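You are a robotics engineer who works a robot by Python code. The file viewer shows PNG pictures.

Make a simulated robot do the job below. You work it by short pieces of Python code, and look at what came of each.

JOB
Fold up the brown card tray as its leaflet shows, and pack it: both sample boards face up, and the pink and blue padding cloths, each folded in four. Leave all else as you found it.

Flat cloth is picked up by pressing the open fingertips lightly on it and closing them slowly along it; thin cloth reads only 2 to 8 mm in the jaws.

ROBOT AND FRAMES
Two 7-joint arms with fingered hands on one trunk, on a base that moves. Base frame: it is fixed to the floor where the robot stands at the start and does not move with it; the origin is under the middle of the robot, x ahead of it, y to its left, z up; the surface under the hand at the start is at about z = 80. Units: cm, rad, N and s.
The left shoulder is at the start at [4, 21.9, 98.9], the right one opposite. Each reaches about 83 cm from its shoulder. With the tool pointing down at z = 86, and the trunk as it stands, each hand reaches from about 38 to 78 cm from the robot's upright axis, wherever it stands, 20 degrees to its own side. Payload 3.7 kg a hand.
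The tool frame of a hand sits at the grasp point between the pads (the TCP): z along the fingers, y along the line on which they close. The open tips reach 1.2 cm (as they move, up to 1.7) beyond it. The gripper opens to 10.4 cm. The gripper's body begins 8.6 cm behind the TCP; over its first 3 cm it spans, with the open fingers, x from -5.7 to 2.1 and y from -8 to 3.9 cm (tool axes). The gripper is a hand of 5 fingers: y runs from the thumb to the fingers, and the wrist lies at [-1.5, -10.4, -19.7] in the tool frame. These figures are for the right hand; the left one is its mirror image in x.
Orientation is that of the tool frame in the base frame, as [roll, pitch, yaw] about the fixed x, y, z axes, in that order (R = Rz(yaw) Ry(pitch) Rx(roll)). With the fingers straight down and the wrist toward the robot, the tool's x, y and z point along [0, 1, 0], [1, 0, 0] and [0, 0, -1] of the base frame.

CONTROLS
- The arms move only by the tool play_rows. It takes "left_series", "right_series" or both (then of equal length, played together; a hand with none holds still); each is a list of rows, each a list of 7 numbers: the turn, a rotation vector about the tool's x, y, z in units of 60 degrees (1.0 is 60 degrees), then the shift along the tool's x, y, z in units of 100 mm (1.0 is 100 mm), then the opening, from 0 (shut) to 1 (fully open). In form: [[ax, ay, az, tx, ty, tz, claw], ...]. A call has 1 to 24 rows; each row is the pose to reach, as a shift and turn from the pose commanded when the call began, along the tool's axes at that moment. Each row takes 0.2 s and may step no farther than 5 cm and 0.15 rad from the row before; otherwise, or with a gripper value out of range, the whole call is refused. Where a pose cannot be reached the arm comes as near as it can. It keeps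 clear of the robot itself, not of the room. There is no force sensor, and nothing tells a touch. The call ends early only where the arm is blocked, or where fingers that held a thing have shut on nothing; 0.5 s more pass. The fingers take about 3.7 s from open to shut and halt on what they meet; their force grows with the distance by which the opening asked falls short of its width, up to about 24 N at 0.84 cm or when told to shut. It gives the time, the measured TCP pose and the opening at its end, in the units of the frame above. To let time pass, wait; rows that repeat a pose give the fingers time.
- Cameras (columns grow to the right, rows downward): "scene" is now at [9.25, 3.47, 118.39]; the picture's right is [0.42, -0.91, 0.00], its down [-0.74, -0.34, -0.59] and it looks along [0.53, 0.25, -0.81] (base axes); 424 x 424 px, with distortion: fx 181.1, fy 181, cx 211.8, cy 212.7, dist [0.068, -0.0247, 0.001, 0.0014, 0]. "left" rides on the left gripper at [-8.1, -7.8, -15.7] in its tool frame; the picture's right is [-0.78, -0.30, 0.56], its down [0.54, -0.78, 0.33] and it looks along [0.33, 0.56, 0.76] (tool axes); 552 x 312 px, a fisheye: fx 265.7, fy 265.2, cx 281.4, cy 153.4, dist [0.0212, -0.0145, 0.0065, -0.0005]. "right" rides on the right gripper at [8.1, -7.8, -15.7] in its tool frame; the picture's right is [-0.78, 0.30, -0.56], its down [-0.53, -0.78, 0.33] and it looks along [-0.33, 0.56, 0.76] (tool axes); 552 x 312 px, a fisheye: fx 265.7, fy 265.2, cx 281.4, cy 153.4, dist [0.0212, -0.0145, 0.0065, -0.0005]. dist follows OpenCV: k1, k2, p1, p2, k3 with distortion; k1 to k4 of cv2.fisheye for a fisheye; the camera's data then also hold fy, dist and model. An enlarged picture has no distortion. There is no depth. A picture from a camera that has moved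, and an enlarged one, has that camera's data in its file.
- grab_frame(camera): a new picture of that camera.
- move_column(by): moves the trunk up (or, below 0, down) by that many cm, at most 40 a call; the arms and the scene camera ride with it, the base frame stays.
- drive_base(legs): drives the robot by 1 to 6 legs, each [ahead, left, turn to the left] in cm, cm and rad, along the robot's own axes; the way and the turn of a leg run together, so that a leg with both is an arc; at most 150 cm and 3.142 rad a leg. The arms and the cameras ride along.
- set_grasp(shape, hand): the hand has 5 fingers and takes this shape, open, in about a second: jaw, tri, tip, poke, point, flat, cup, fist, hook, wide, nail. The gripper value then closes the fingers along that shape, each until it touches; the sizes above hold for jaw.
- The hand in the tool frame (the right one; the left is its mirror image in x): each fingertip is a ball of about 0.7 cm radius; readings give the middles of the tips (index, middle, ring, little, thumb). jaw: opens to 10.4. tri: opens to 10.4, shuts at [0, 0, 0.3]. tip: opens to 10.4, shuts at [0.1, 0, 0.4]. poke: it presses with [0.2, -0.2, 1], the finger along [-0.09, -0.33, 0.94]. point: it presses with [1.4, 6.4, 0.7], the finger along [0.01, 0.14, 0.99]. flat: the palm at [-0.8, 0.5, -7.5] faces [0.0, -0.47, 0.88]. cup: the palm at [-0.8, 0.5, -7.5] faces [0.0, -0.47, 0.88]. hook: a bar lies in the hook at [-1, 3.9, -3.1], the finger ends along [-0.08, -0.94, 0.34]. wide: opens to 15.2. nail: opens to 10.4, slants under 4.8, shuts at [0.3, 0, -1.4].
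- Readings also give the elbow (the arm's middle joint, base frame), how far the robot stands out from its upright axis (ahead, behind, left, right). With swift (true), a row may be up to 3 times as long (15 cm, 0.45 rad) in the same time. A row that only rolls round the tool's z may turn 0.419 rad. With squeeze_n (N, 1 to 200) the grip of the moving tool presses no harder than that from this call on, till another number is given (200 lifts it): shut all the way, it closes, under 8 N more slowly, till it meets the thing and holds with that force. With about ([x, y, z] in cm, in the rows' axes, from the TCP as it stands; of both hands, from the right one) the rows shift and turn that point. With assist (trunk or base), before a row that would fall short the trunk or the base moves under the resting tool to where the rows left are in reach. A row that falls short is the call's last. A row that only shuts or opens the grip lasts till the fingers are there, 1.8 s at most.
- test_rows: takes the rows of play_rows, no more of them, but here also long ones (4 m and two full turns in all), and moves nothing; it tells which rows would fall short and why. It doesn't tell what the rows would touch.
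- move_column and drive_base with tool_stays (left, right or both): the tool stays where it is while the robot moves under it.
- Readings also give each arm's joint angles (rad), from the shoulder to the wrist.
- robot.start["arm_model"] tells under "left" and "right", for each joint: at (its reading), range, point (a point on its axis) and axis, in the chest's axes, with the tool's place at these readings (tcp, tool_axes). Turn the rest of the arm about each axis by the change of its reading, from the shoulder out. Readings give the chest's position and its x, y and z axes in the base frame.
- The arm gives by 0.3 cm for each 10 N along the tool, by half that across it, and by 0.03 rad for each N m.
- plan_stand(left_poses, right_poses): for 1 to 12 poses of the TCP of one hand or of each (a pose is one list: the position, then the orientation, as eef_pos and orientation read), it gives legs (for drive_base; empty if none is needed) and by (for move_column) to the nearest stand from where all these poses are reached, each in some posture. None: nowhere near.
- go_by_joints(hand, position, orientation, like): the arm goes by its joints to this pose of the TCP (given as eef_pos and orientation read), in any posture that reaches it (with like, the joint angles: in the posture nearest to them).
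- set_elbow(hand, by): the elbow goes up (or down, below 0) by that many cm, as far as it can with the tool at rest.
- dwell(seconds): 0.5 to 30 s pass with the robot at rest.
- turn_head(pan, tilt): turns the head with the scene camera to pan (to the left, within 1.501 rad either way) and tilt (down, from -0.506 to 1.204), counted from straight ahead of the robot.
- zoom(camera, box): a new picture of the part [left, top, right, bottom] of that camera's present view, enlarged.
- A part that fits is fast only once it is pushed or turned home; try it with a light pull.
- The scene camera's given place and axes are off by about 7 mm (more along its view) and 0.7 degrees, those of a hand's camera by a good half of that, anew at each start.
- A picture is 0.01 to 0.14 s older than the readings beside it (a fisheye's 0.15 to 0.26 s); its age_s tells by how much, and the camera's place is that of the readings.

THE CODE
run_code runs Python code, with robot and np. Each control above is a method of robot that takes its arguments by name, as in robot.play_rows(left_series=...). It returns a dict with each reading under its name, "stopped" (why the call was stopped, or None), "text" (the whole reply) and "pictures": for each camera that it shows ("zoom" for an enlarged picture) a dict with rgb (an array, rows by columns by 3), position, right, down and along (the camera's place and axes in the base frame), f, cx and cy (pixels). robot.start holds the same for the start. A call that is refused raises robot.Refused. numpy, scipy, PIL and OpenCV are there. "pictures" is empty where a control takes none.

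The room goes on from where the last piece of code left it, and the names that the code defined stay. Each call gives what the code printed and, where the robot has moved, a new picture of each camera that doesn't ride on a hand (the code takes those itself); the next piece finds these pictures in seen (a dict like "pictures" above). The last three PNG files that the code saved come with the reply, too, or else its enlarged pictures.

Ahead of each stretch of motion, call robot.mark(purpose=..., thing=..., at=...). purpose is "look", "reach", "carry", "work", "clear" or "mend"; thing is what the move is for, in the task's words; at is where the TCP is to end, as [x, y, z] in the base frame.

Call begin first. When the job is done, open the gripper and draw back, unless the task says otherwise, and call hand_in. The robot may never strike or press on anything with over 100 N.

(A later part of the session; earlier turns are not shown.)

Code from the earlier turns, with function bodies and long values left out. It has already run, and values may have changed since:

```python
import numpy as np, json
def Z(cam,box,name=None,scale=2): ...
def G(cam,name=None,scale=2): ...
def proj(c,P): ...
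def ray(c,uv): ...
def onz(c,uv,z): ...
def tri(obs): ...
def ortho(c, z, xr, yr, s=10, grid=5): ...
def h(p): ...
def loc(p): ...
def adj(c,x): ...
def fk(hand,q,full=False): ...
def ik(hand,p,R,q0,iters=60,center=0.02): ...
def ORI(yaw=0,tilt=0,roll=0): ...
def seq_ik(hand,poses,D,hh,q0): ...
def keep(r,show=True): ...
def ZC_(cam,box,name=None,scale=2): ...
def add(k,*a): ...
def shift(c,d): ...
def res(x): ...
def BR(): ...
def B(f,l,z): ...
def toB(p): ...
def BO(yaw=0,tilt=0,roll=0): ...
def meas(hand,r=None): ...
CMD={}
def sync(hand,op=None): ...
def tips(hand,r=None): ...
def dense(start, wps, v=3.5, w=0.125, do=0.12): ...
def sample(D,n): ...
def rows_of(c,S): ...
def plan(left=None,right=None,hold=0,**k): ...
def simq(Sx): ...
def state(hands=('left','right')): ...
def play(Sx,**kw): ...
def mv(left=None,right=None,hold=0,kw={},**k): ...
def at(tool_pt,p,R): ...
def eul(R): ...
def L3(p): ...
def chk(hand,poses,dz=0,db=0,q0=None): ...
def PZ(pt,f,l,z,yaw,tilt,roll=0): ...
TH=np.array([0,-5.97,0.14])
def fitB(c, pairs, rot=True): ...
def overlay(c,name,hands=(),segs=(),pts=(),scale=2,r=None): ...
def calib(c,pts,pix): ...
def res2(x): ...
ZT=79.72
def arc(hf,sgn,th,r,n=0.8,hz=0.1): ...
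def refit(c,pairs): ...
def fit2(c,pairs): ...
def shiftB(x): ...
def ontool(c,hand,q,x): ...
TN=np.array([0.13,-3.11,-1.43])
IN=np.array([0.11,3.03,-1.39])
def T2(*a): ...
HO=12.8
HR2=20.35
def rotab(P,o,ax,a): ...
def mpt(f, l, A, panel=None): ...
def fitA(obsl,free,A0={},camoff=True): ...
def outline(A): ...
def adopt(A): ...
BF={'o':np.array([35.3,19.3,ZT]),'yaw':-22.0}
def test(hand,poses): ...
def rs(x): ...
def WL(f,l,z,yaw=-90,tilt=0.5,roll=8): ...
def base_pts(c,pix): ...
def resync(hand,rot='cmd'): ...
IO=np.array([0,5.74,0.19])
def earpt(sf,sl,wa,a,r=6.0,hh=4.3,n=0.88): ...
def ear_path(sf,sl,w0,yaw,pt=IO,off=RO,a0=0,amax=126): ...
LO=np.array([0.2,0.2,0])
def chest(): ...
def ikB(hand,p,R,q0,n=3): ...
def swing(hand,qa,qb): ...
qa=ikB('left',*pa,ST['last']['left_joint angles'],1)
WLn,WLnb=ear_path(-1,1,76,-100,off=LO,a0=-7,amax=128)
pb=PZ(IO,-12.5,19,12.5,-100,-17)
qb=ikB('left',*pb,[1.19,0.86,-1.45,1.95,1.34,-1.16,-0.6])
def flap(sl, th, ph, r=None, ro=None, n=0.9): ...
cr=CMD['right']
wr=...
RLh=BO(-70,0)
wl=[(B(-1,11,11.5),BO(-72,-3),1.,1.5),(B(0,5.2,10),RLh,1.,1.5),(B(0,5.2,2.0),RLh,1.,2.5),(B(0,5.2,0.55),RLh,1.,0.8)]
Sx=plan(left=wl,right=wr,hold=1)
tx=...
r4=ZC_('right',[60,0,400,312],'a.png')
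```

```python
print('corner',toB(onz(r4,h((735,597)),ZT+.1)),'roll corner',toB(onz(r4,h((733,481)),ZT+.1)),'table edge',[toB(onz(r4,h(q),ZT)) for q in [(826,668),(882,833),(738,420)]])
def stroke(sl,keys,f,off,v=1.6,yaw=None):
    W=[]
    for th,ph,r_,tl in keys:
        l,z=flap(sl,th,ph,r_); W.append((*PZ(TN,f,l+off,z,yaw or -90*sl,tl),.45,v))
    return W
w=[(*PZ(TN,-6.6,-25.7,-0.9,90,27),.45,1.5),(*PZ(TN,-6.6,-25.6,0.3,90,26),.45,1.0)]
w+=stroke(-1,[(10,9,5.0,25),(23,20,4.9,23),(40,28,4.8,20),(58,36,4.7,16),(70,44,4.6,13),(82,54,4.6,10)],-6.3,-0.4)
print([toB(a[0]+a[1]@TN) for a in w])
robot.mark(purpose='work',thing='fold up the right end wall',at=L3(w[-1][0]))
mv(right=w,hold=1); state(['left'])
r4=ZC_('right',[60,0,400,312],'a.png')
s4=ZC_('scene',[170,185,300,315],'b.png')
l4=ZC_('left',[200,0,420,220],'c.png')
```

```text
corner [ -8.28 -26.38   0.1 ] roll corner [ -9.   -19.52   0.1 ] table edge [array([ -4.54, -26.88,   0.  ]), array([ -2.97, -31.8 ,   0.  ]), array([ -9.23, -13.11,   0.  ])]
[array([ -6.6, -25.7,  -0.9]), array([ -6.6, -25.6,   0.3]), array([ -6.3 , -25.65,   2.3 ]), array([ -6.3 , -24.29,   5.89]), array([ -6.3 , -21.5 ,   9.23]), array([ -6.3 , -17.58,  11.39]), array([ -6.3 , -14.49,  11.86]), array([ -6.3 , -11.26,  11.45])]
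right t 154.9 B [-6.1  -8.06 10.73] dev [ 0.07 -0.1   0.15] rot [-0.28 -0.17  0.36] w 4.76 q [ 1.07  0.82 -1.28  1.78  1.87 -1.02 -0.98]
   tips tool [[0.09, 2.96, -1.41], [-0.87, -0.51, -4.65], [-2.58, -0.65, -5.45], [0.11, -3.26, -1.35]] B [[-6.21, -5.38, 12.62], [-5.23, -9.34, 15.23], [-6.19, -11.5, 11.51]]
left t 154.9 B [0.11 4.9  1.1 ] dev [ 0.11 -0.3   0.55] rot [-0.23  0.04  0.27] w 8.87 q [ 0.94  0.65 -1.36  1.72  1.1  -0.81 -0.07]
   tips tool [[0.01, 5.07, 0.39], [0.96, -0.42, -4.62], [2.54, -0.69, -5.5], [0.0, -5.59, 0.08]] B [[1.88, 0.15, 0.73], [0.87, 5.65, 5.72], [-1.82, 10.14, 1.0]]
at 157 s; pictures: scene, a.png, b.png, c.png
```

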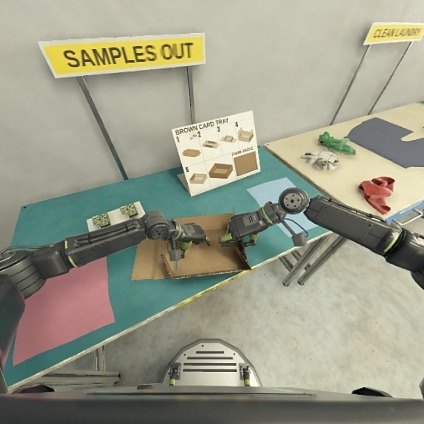

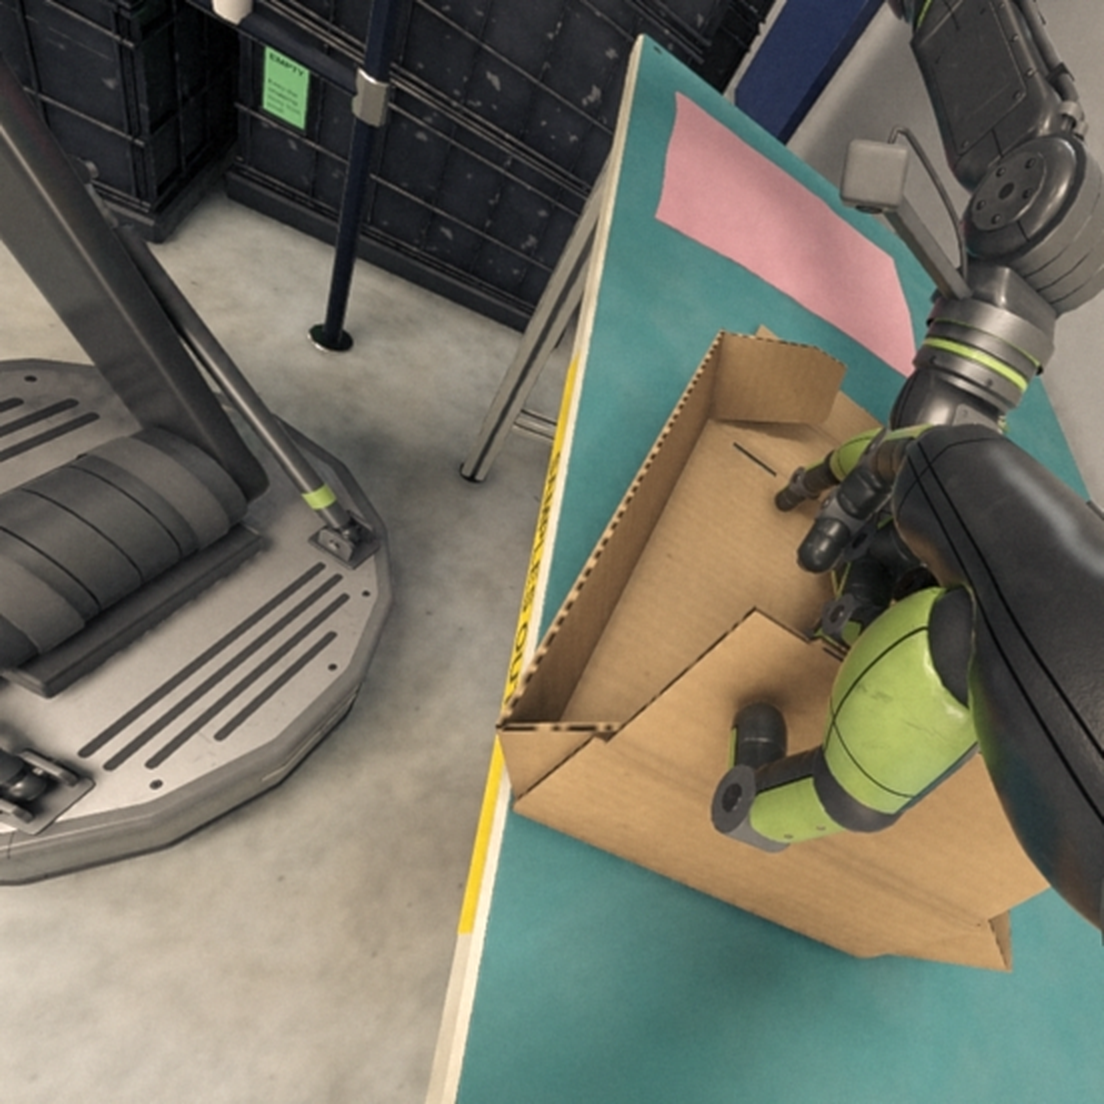

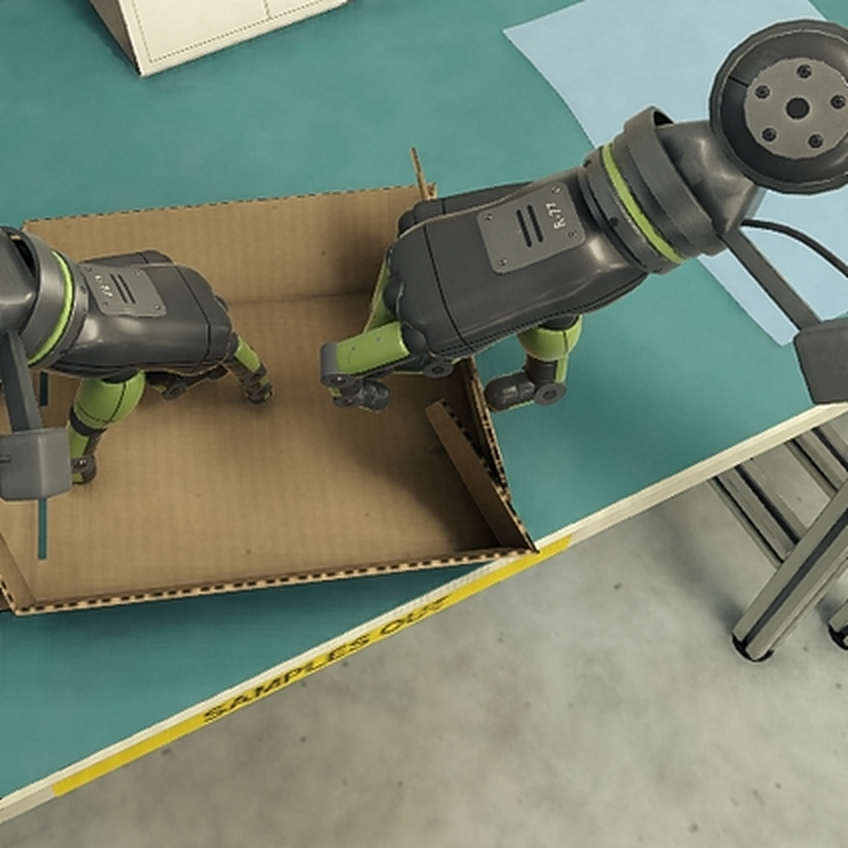

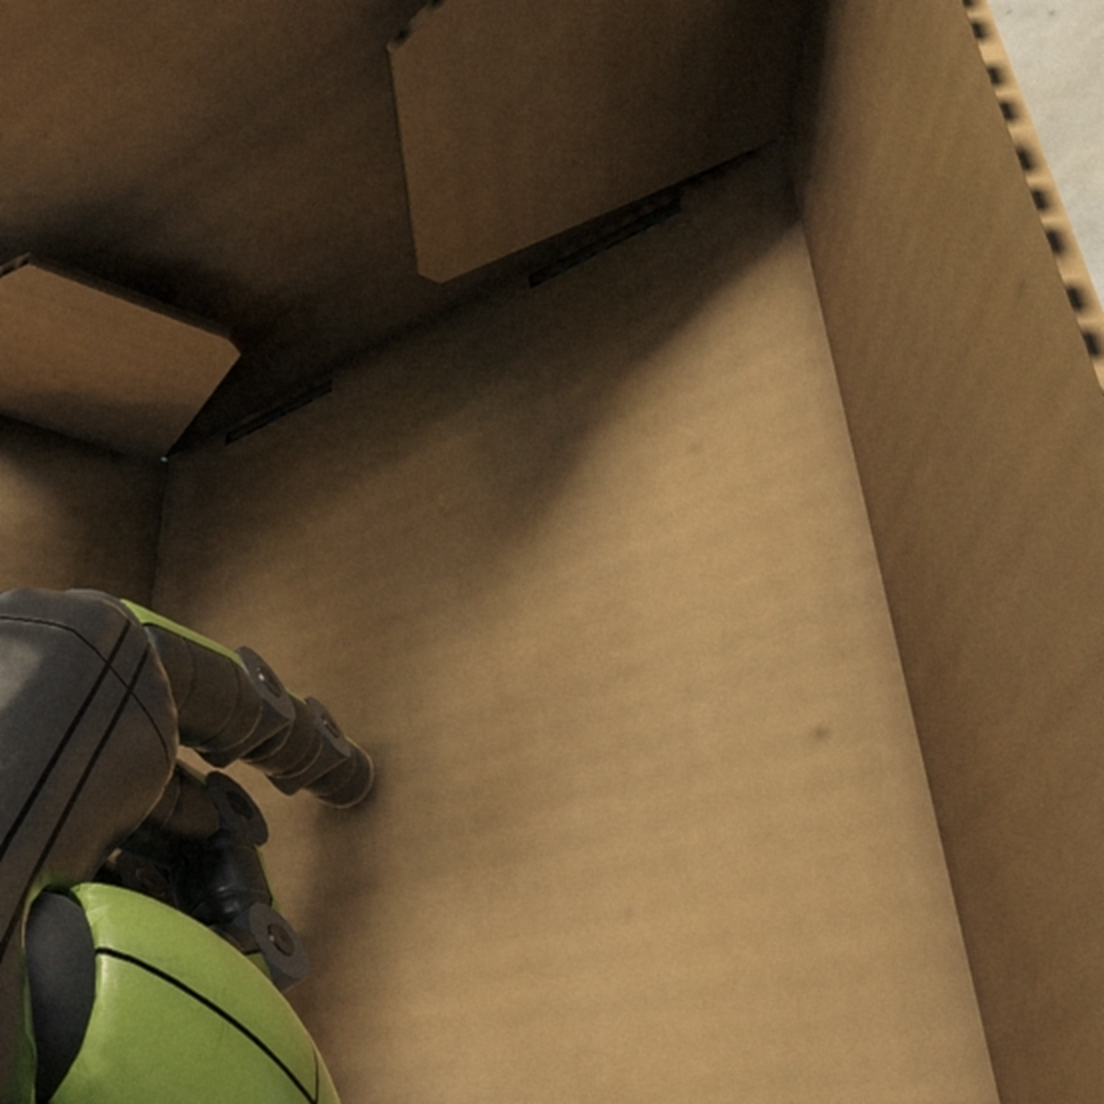

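```python
l5=ZC_('left',[170,0,400,110],'c.png')
ob=[((-8.3,-26.83),r4,(755,607)),((-9.05,-12.85),r4,(516,809)),((-9.05,-19.7),r4,(610,740)),((-15.65,-12.52),r4,(499,727)),((9.05,-19.7),r4,(988,920)),((9.05,-12.85),r4,(862,958)),((15.65,-12.52),r4,(1011,971)),((-15.65,12.52),r4,(722,330)),((-6.53,12.15),r4,(734,442)),((-2.9,12.15),r4,(776,475)),
((8.3,-26.83),s4,(414,148)),((-15.65,-12.52),s4,(538,551)),((15.65,-12.52),s4,(436,183)),((-15.65,12.52),s4,(17,612)),((15.65,12.52),s4,(25,221)),((-6.53,12.15),s4,(42,558)),((-2.9,12.15),s4,(42,500)),((-13.9,-20.95),s4,(443,399)),
((-9.65,-20.95),l4,(418,272)),((-13.9,-20.95),l4,(389,46)),((9.65,-20.95),l4,(241,353)),((13.9,-20.95),l4,(27,257)),((6.53,-12.15),l4,(228,438)),((2.9,-12.15),l4,(332,385)),((-2.9,-12.15),l4,(530,283)),((-6.53,-12.15),l4,(680,205))]
A=fitA(ob,['f','l','yaw','wN','wF','eRN','eRF','oR','iR'],A0={'wN':70,'wF':66,'eRN':100,'eRF':100,'oR':95,'iR':20,'eLN':63,'eLF':63})
overlay(r4,'a.png',['left','right'],outline(A)); overlay(s4,'b.png',['left','right'],outline(A))
```

```text
{'wN': 64.88, 'wF': 62.63, 'eRN': 112.91, 'eRF': 110.07, 'oR': 99.74, 'iR': 8.07, 'eLN': 63.0, 'eLF': 63.0, 'f': 0.13, 'l': 0.23, 'yaw': -0.09} rms 1.9 off [[0.13, -0.05, -0.14], [-0.18, -0.15, -0.02], [-0.02, 0.27, -0.32]]
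at 159 s; pictures: c.png, a.png, b.png
```

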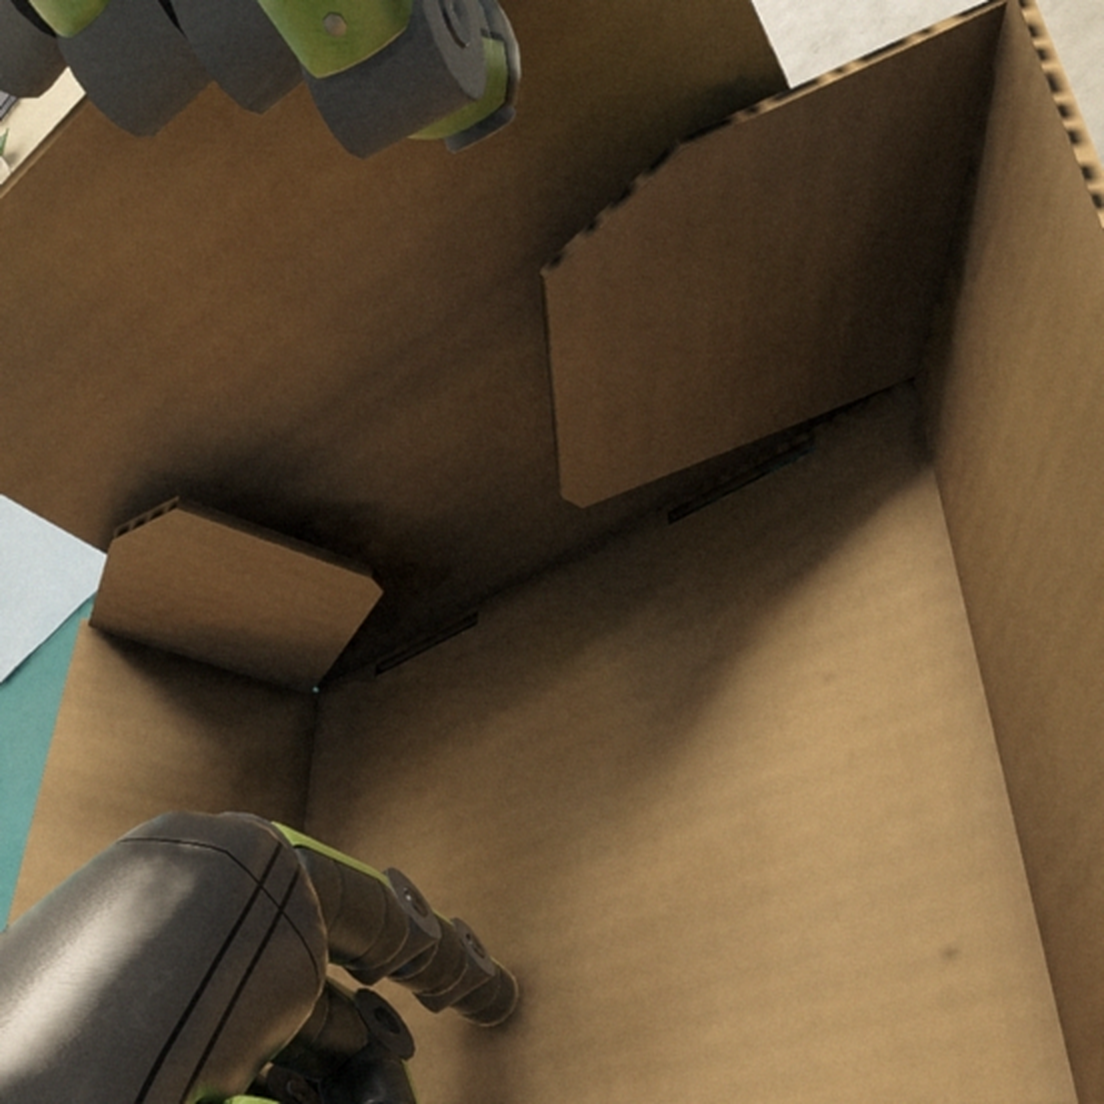

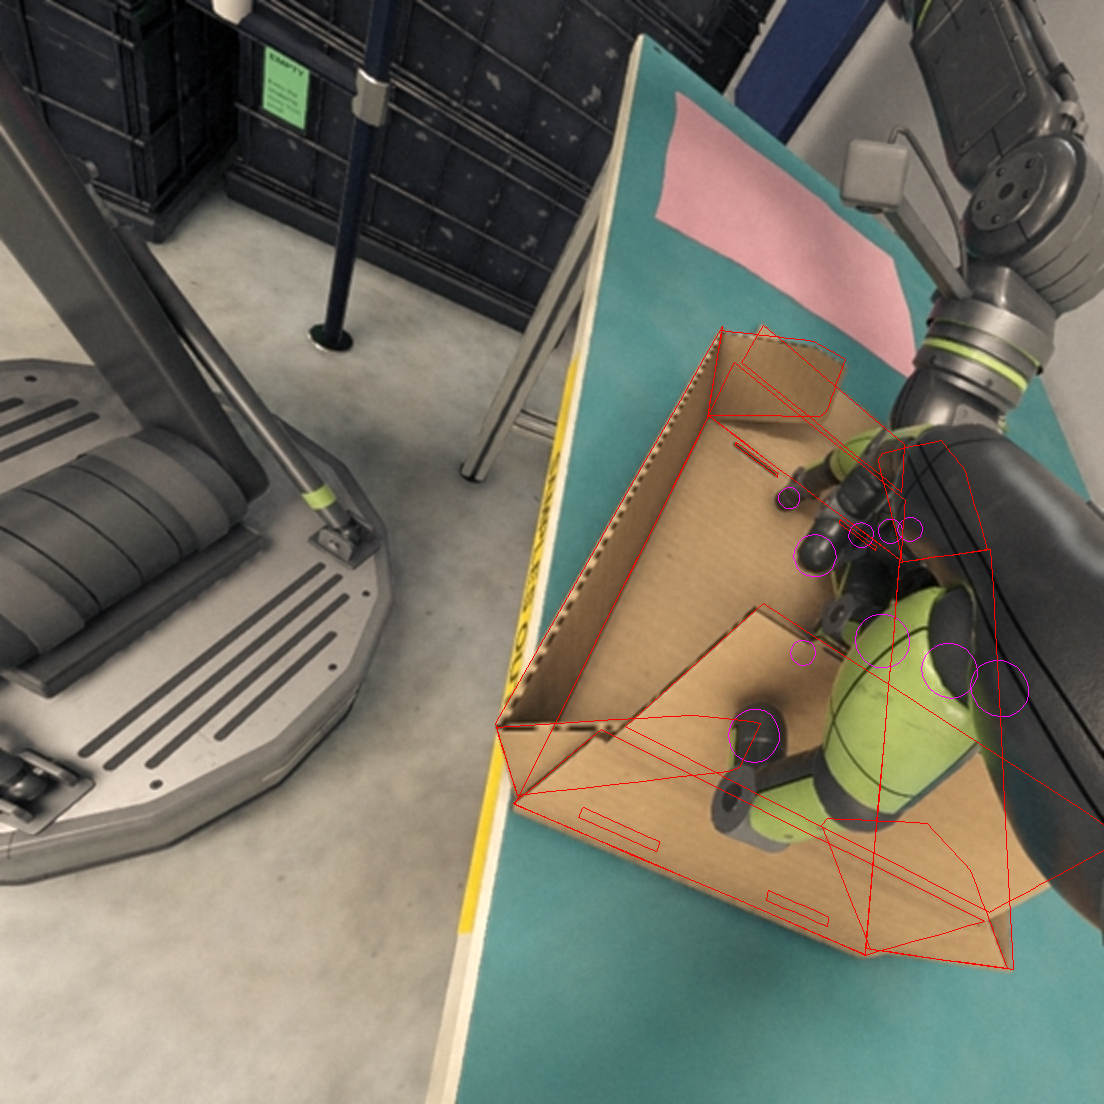

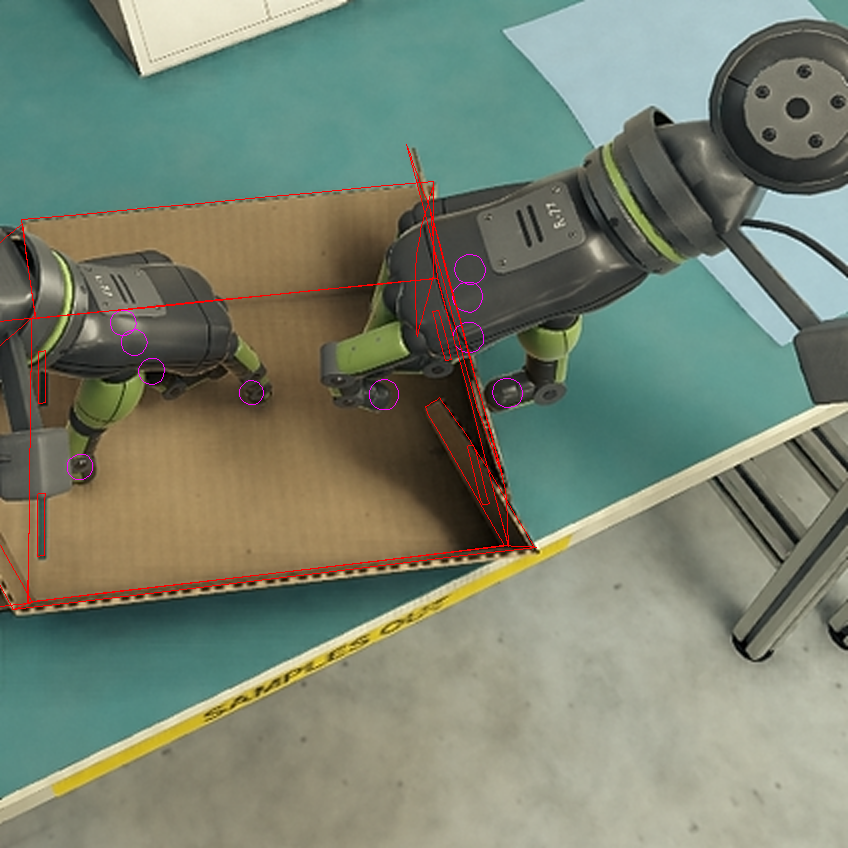

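```python
A=adopt(A); state(['right'])
w=stroke(-1,[(99,8,5.5,8),(101,20,5.6,6),(102,34,5.6,4)],-6.0,-0.1,v=0.8)
print([toB(a[0]+a[1]@TN) for a in w])
robot.mark(purpose='work',thing='roll the right inner wall over',at=L3(w[-1][0]))
mv(right=w,hold=1); state(['left'])
r4=ZC_('right',[60,0,400,312],'a.png')
s4=ZC_('scene',[170,185,300,315],'b.png')
l4=ZC_('left',[170,0,400,110],'c.png')
```

```text
right t 154.9 B [-6.22 -8.3  10.73] dev [ 0.07 -0.1   0.15] rot [-0.28 -0.17  0.36] w 4.76 q [ 1.07  0.82 -1.28  1.78  1.87 -1.02 -0.98]
   tips tool [[0.09, 2.96, -1.41], [-0.87, -0.51, -4.65], [-2.58, -0.65, -5.45], [0.11, -3.26, -1.35]] B [[-6.33, -5.62, 12.62], [-5.35, -9.58, 15.23], [-6.3, -11.74, 11.51]]
[array([ -6.  , -10.93,  13.13]), array([-6.  , -9.24, 12.8 ]), array([-6.  , -7.75, 12.02])]
right t 161.6 B [-5.8  -4.68 10.87] dev [ 0.07 -0.14  0.06] rot [-0.01  0.23  0.1 ] w 4.76 q [ 1.15  0.7  -1.34  1.79  1.72 -1.03 -0.77]
   tips tool [[0.09, 2.96, -1.41], [-0.87, -0.51, -4.65], [-2.51, -0.81, -5.45], [0.11, -3.26, -1.35]] B [[-5.89, -1.83, 12.48], [-4.91, -5.52, 15.47], [-5.9, -8.03, 11.99]]
left t 161.6 B [0.05 4.69 1.08] dev [ 0.19 -0.28  0.53] rot [-0.25 -0.09  0.1 ] w 8.38 q [ 0.94  0.65 -1.36  1.72  1.1  -0.81 -0.07]
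   tips tool [[-0.11, 5.19, 0.41], [0.96, -0.42, -4.62], [2.54, -0.69, -5.5], [-0.22, -5.81, 0.1]] B [[1.74, -0.22, 0.69], [0.8, 5.43, 5.7], [-2.16, 10.07, 0.95]]
at 164 s; pictures: scene, a.png, b.png, c.png
```

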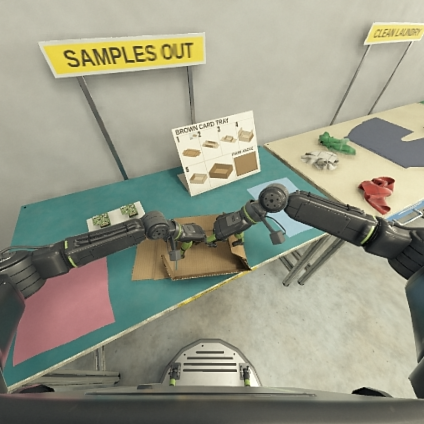

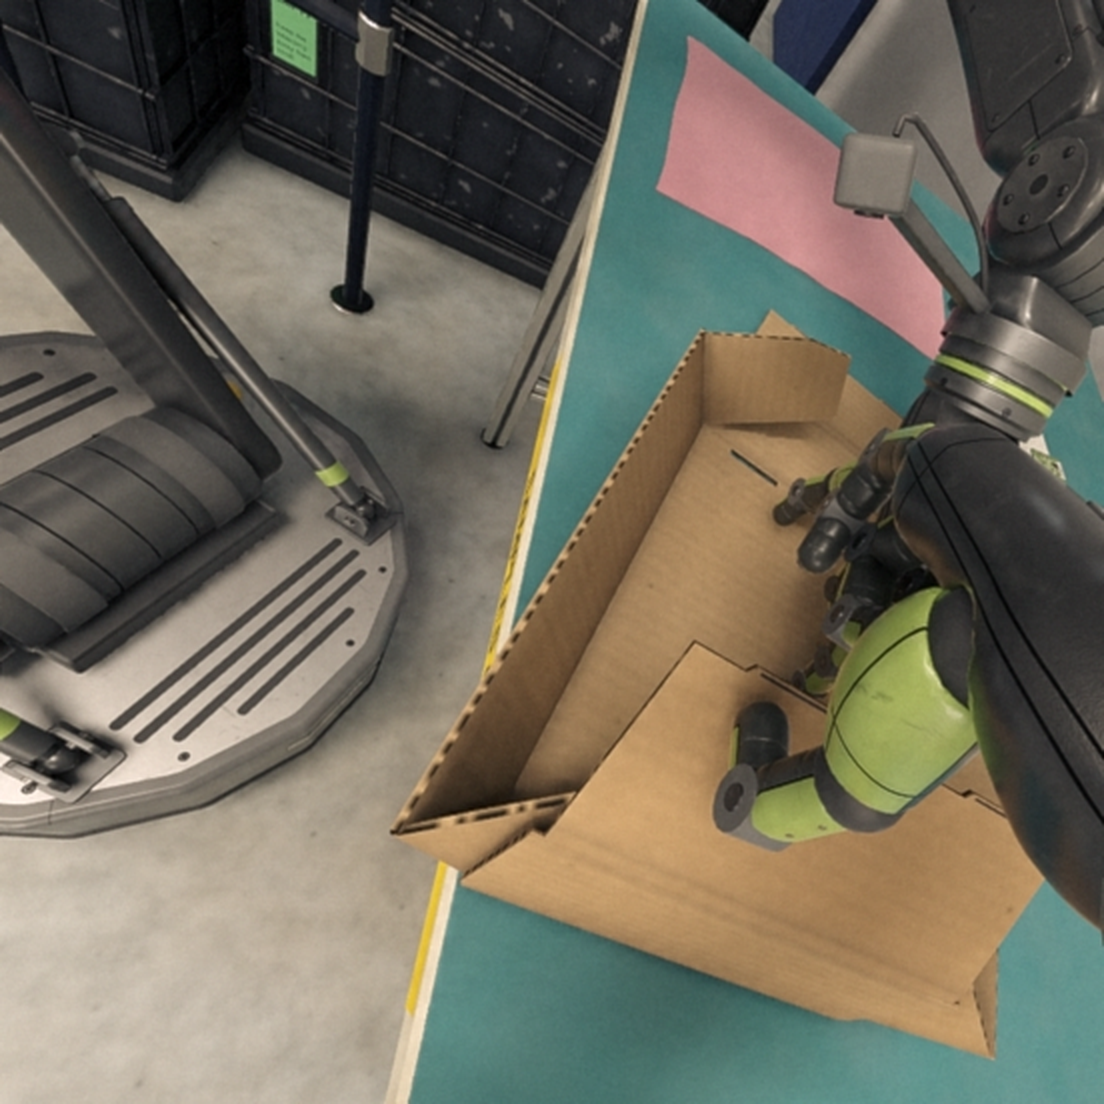

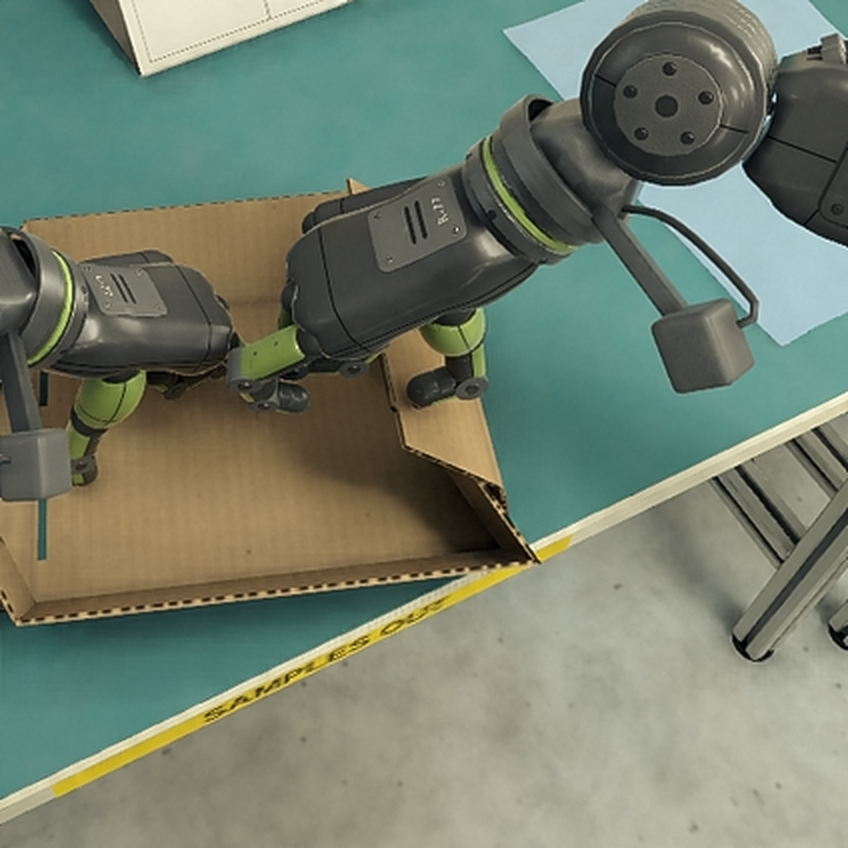

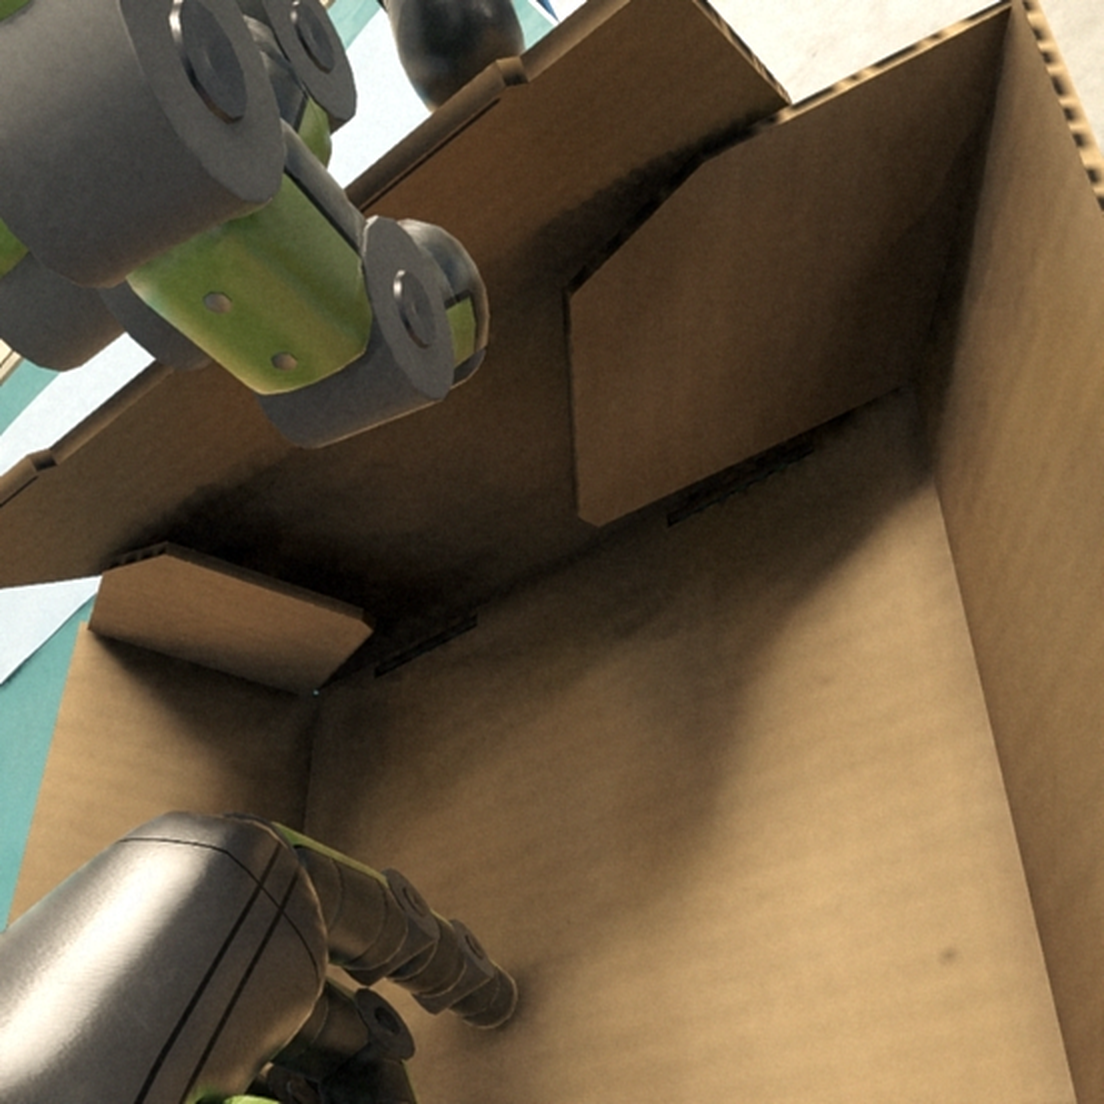

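```python
import inspect
print(BF,TN,IN,IO,TH)
state()
a=ZC_('scene',[170,185,300,315],'s.png')
b=ZC_('right',[60,0,400,312],'r.png')
c=ZC_('left',[170,0,400,110],'l.png')
```

```text
{'o': array([34.4 , 19.83, 79.72]), 'yaw': -16.466472698544944} [ 0.13 -3.11 -1.43] [ 0.11  3.03 -1.39] [0.   5.74 0.19] [ 0.   -5.97  0.14]
left t 161.6 B [0.05 4.69 1.08] dev [ 0.19 -0.28  0.53] rot [-0.25 -0.09  0.1 ] w 8.38 q [ 0.94  0.65 -1.36  1.72  1.1  -0.81 -0.07]
   tips tool [[-0.11, 5.19, 0.41], [0.96, -0.42, -4.62], [2.54, -0.69, -5.5], [-0.22, -5.81, 0.1]] B [[1.74, -0.22, 0.69], [0.8, 5.43, 5.7], [-2.16, 10.07, 0.95]]
right t 161.6 B [-5.8  -4.68 10.87] dev [ 0.07 -0.14  0.06] rot [-0.01  0.23  0.1 ] w 4.76 q [ 1.15  0.7  -1.34  1.79  1.72 -1.03 -0.77]
   tips tool [[0.09, 2.96, -1.41], [-0.87, -0.51, -4.65], [-2.51, -0.81, -5.45], [0.11, -3.26, -1.35]] B [[-5.89, -1.83, 12.48], [-4.91, -5.52, 15.47], [-5.9, -8.03, 11.99]]
at 168 s; pictures: s.png, r.png, l.png
```

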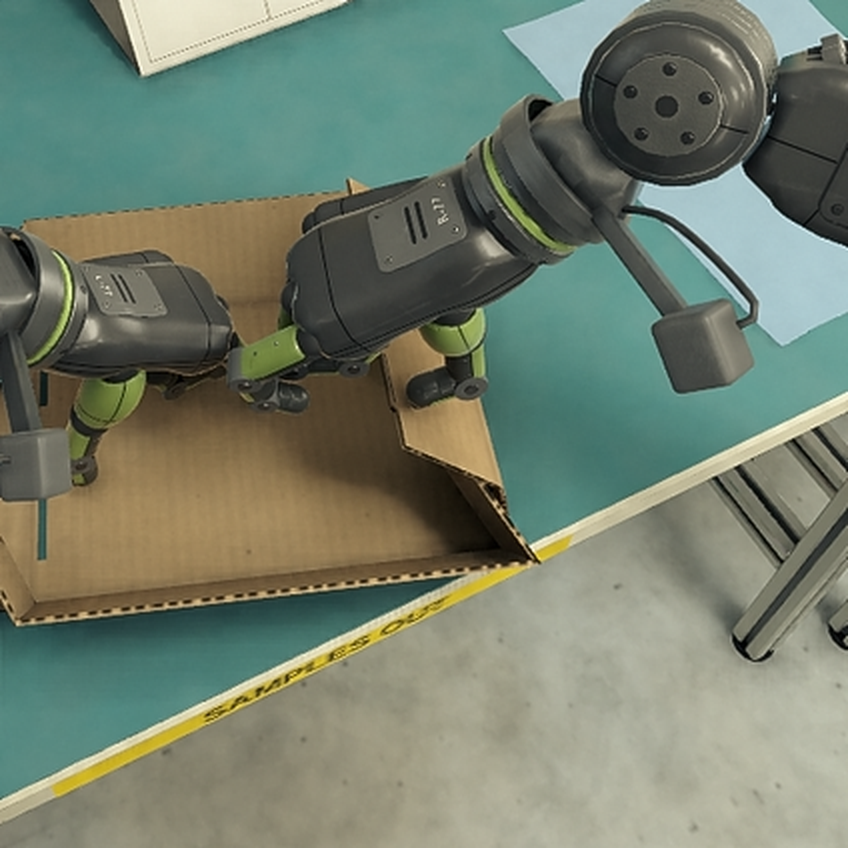

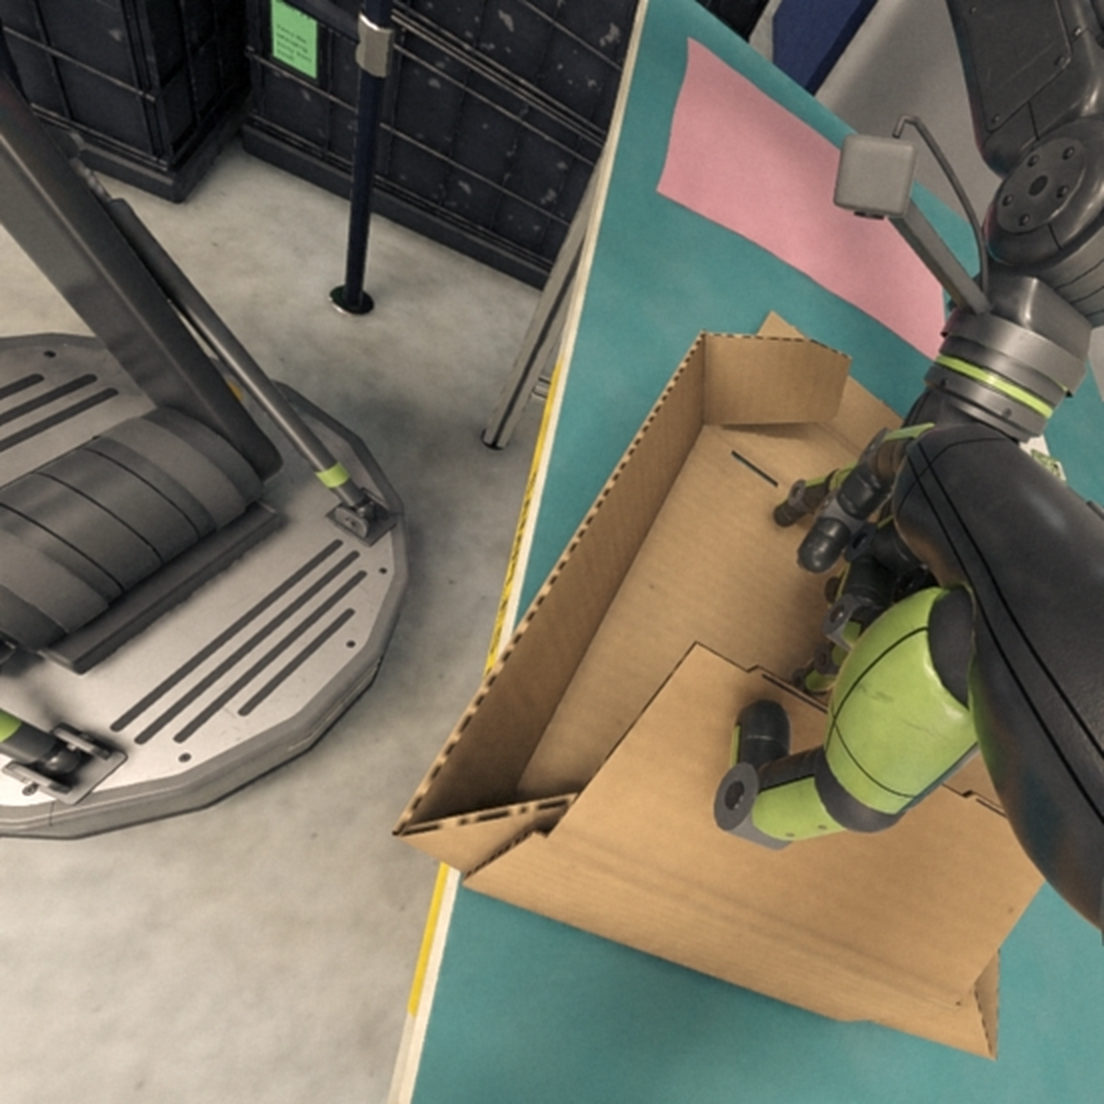

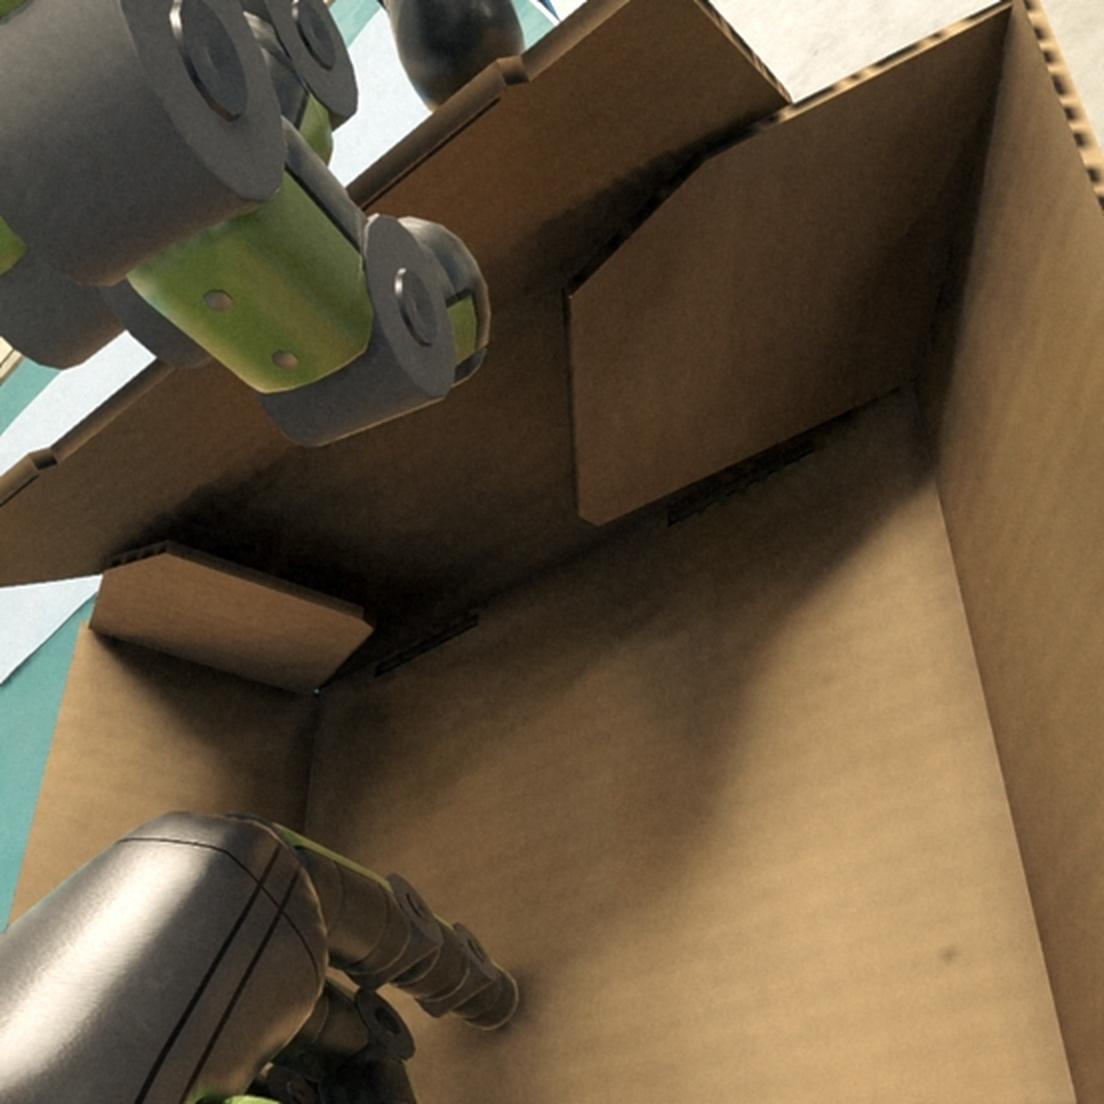

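```python
for k in [(104,35,5.5),(102,55,5.5),(100,75,5.3),(97,95,5.0),(92,110,4.8),(88,122,4.6)]:
    print(k,np.round(flap(-1,*k),2))
print(toB(CMD['right'][0]+CMD['right'][1]@TN))
W=stroke(-1,[(102,55,5.5,6),(100,75,5.3,6),(97,95,5.0,4)],-6.0,-0.1)
Sx=plan(right=W); simq(Sx)
print(robot.test_rows(right_series=rows_of(CMD['right'],Sx['right']))['text'])
```

```text
(104, 35, 5.5) [-7.23 11.7 ]
(102, 55, 5.5) [-6.24 10.39]
(100, 75, 5.3) [-5.92  8.75]
(97, 95, 5.0) [-6.35  7.23]
(92, 110, 4.8) [-7.23  6.45]
(88, 122, 4.6) [-8.05  5.87]
[-6.   -7.75 12.02]
right 4 min margin 0.71 at 0 [ 1.03  0.63 -1.33  1.72  1.62 -1.   -0.8 ]
every row is in reach
right fingertips at the last pose, as now bent (base frame): [[28.5, 21.1, 87.3], [28.5, 17.4, 90.4], [29.9, 16.5, 91.2], [30.9, 16.1, 91.9], [26.8, 15.3, 87.0]]
at 170 s; pictures: scene
```

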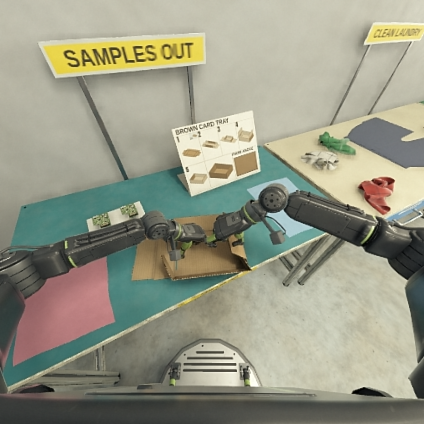

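```python
W=stroke(-1,[(102,55,5.4,9),(100,75,5.3,10),(98,88,5.1,8)],-6.0,-0.1)
robot.mark(purpose='work',thing='right inner wall of the tray',at=[float(x) for x in W[-1][0]])
mv(right=W)
state(('left',))
a=ZC_('scene',[170,185,300,315],'s.png')
b=ZC_('right',[60,0,400,312],'r.png')
c=ZC_('left',[170,0,400,110],'l.png')
```

```text
right t 171.2 B [-5.83 -2.79  7.48] dev [0.04 0.19 0.71] rot [ 0.17 -0.06  0.05] w 4.55 q [ 1.06  0.67 -1.36  1.73  1.73 -0.93 -0.87]
   tips tool [[0.09, 2.96, -1.41], [-0.87, -0.51, -4.65], [-2.51, -0.81, -5.45], [0.17, -2.79, -1.42]] B [[-5.93, -0.07, 9.3], [-4.97, -3.96, 12.01], [-6.0, -5.76, 8.49]]
left t 171.2 B [-0.    4.72  1.1 ] dev [ 0.14 -0.25  0.55] rot [-0.37 -0.26  0.1 ] w 8.53 q [ 0.94  0.65 -1.36  1.72  1.1  -0.81 -0.07]
   tips tool [[0.07, 5.07, 0.36], [0.96, -0.42, -4.62], [2.54, -0.69, -5.5], [-0.18, -5.52, 0.11]] B [[1.82, -0.02, 0.78], [0.73, 5.47, 5.72], [-2.07, 9.83, 0.95]]
at 173 s; pictures: scene, s.png, r.png, l.png
```

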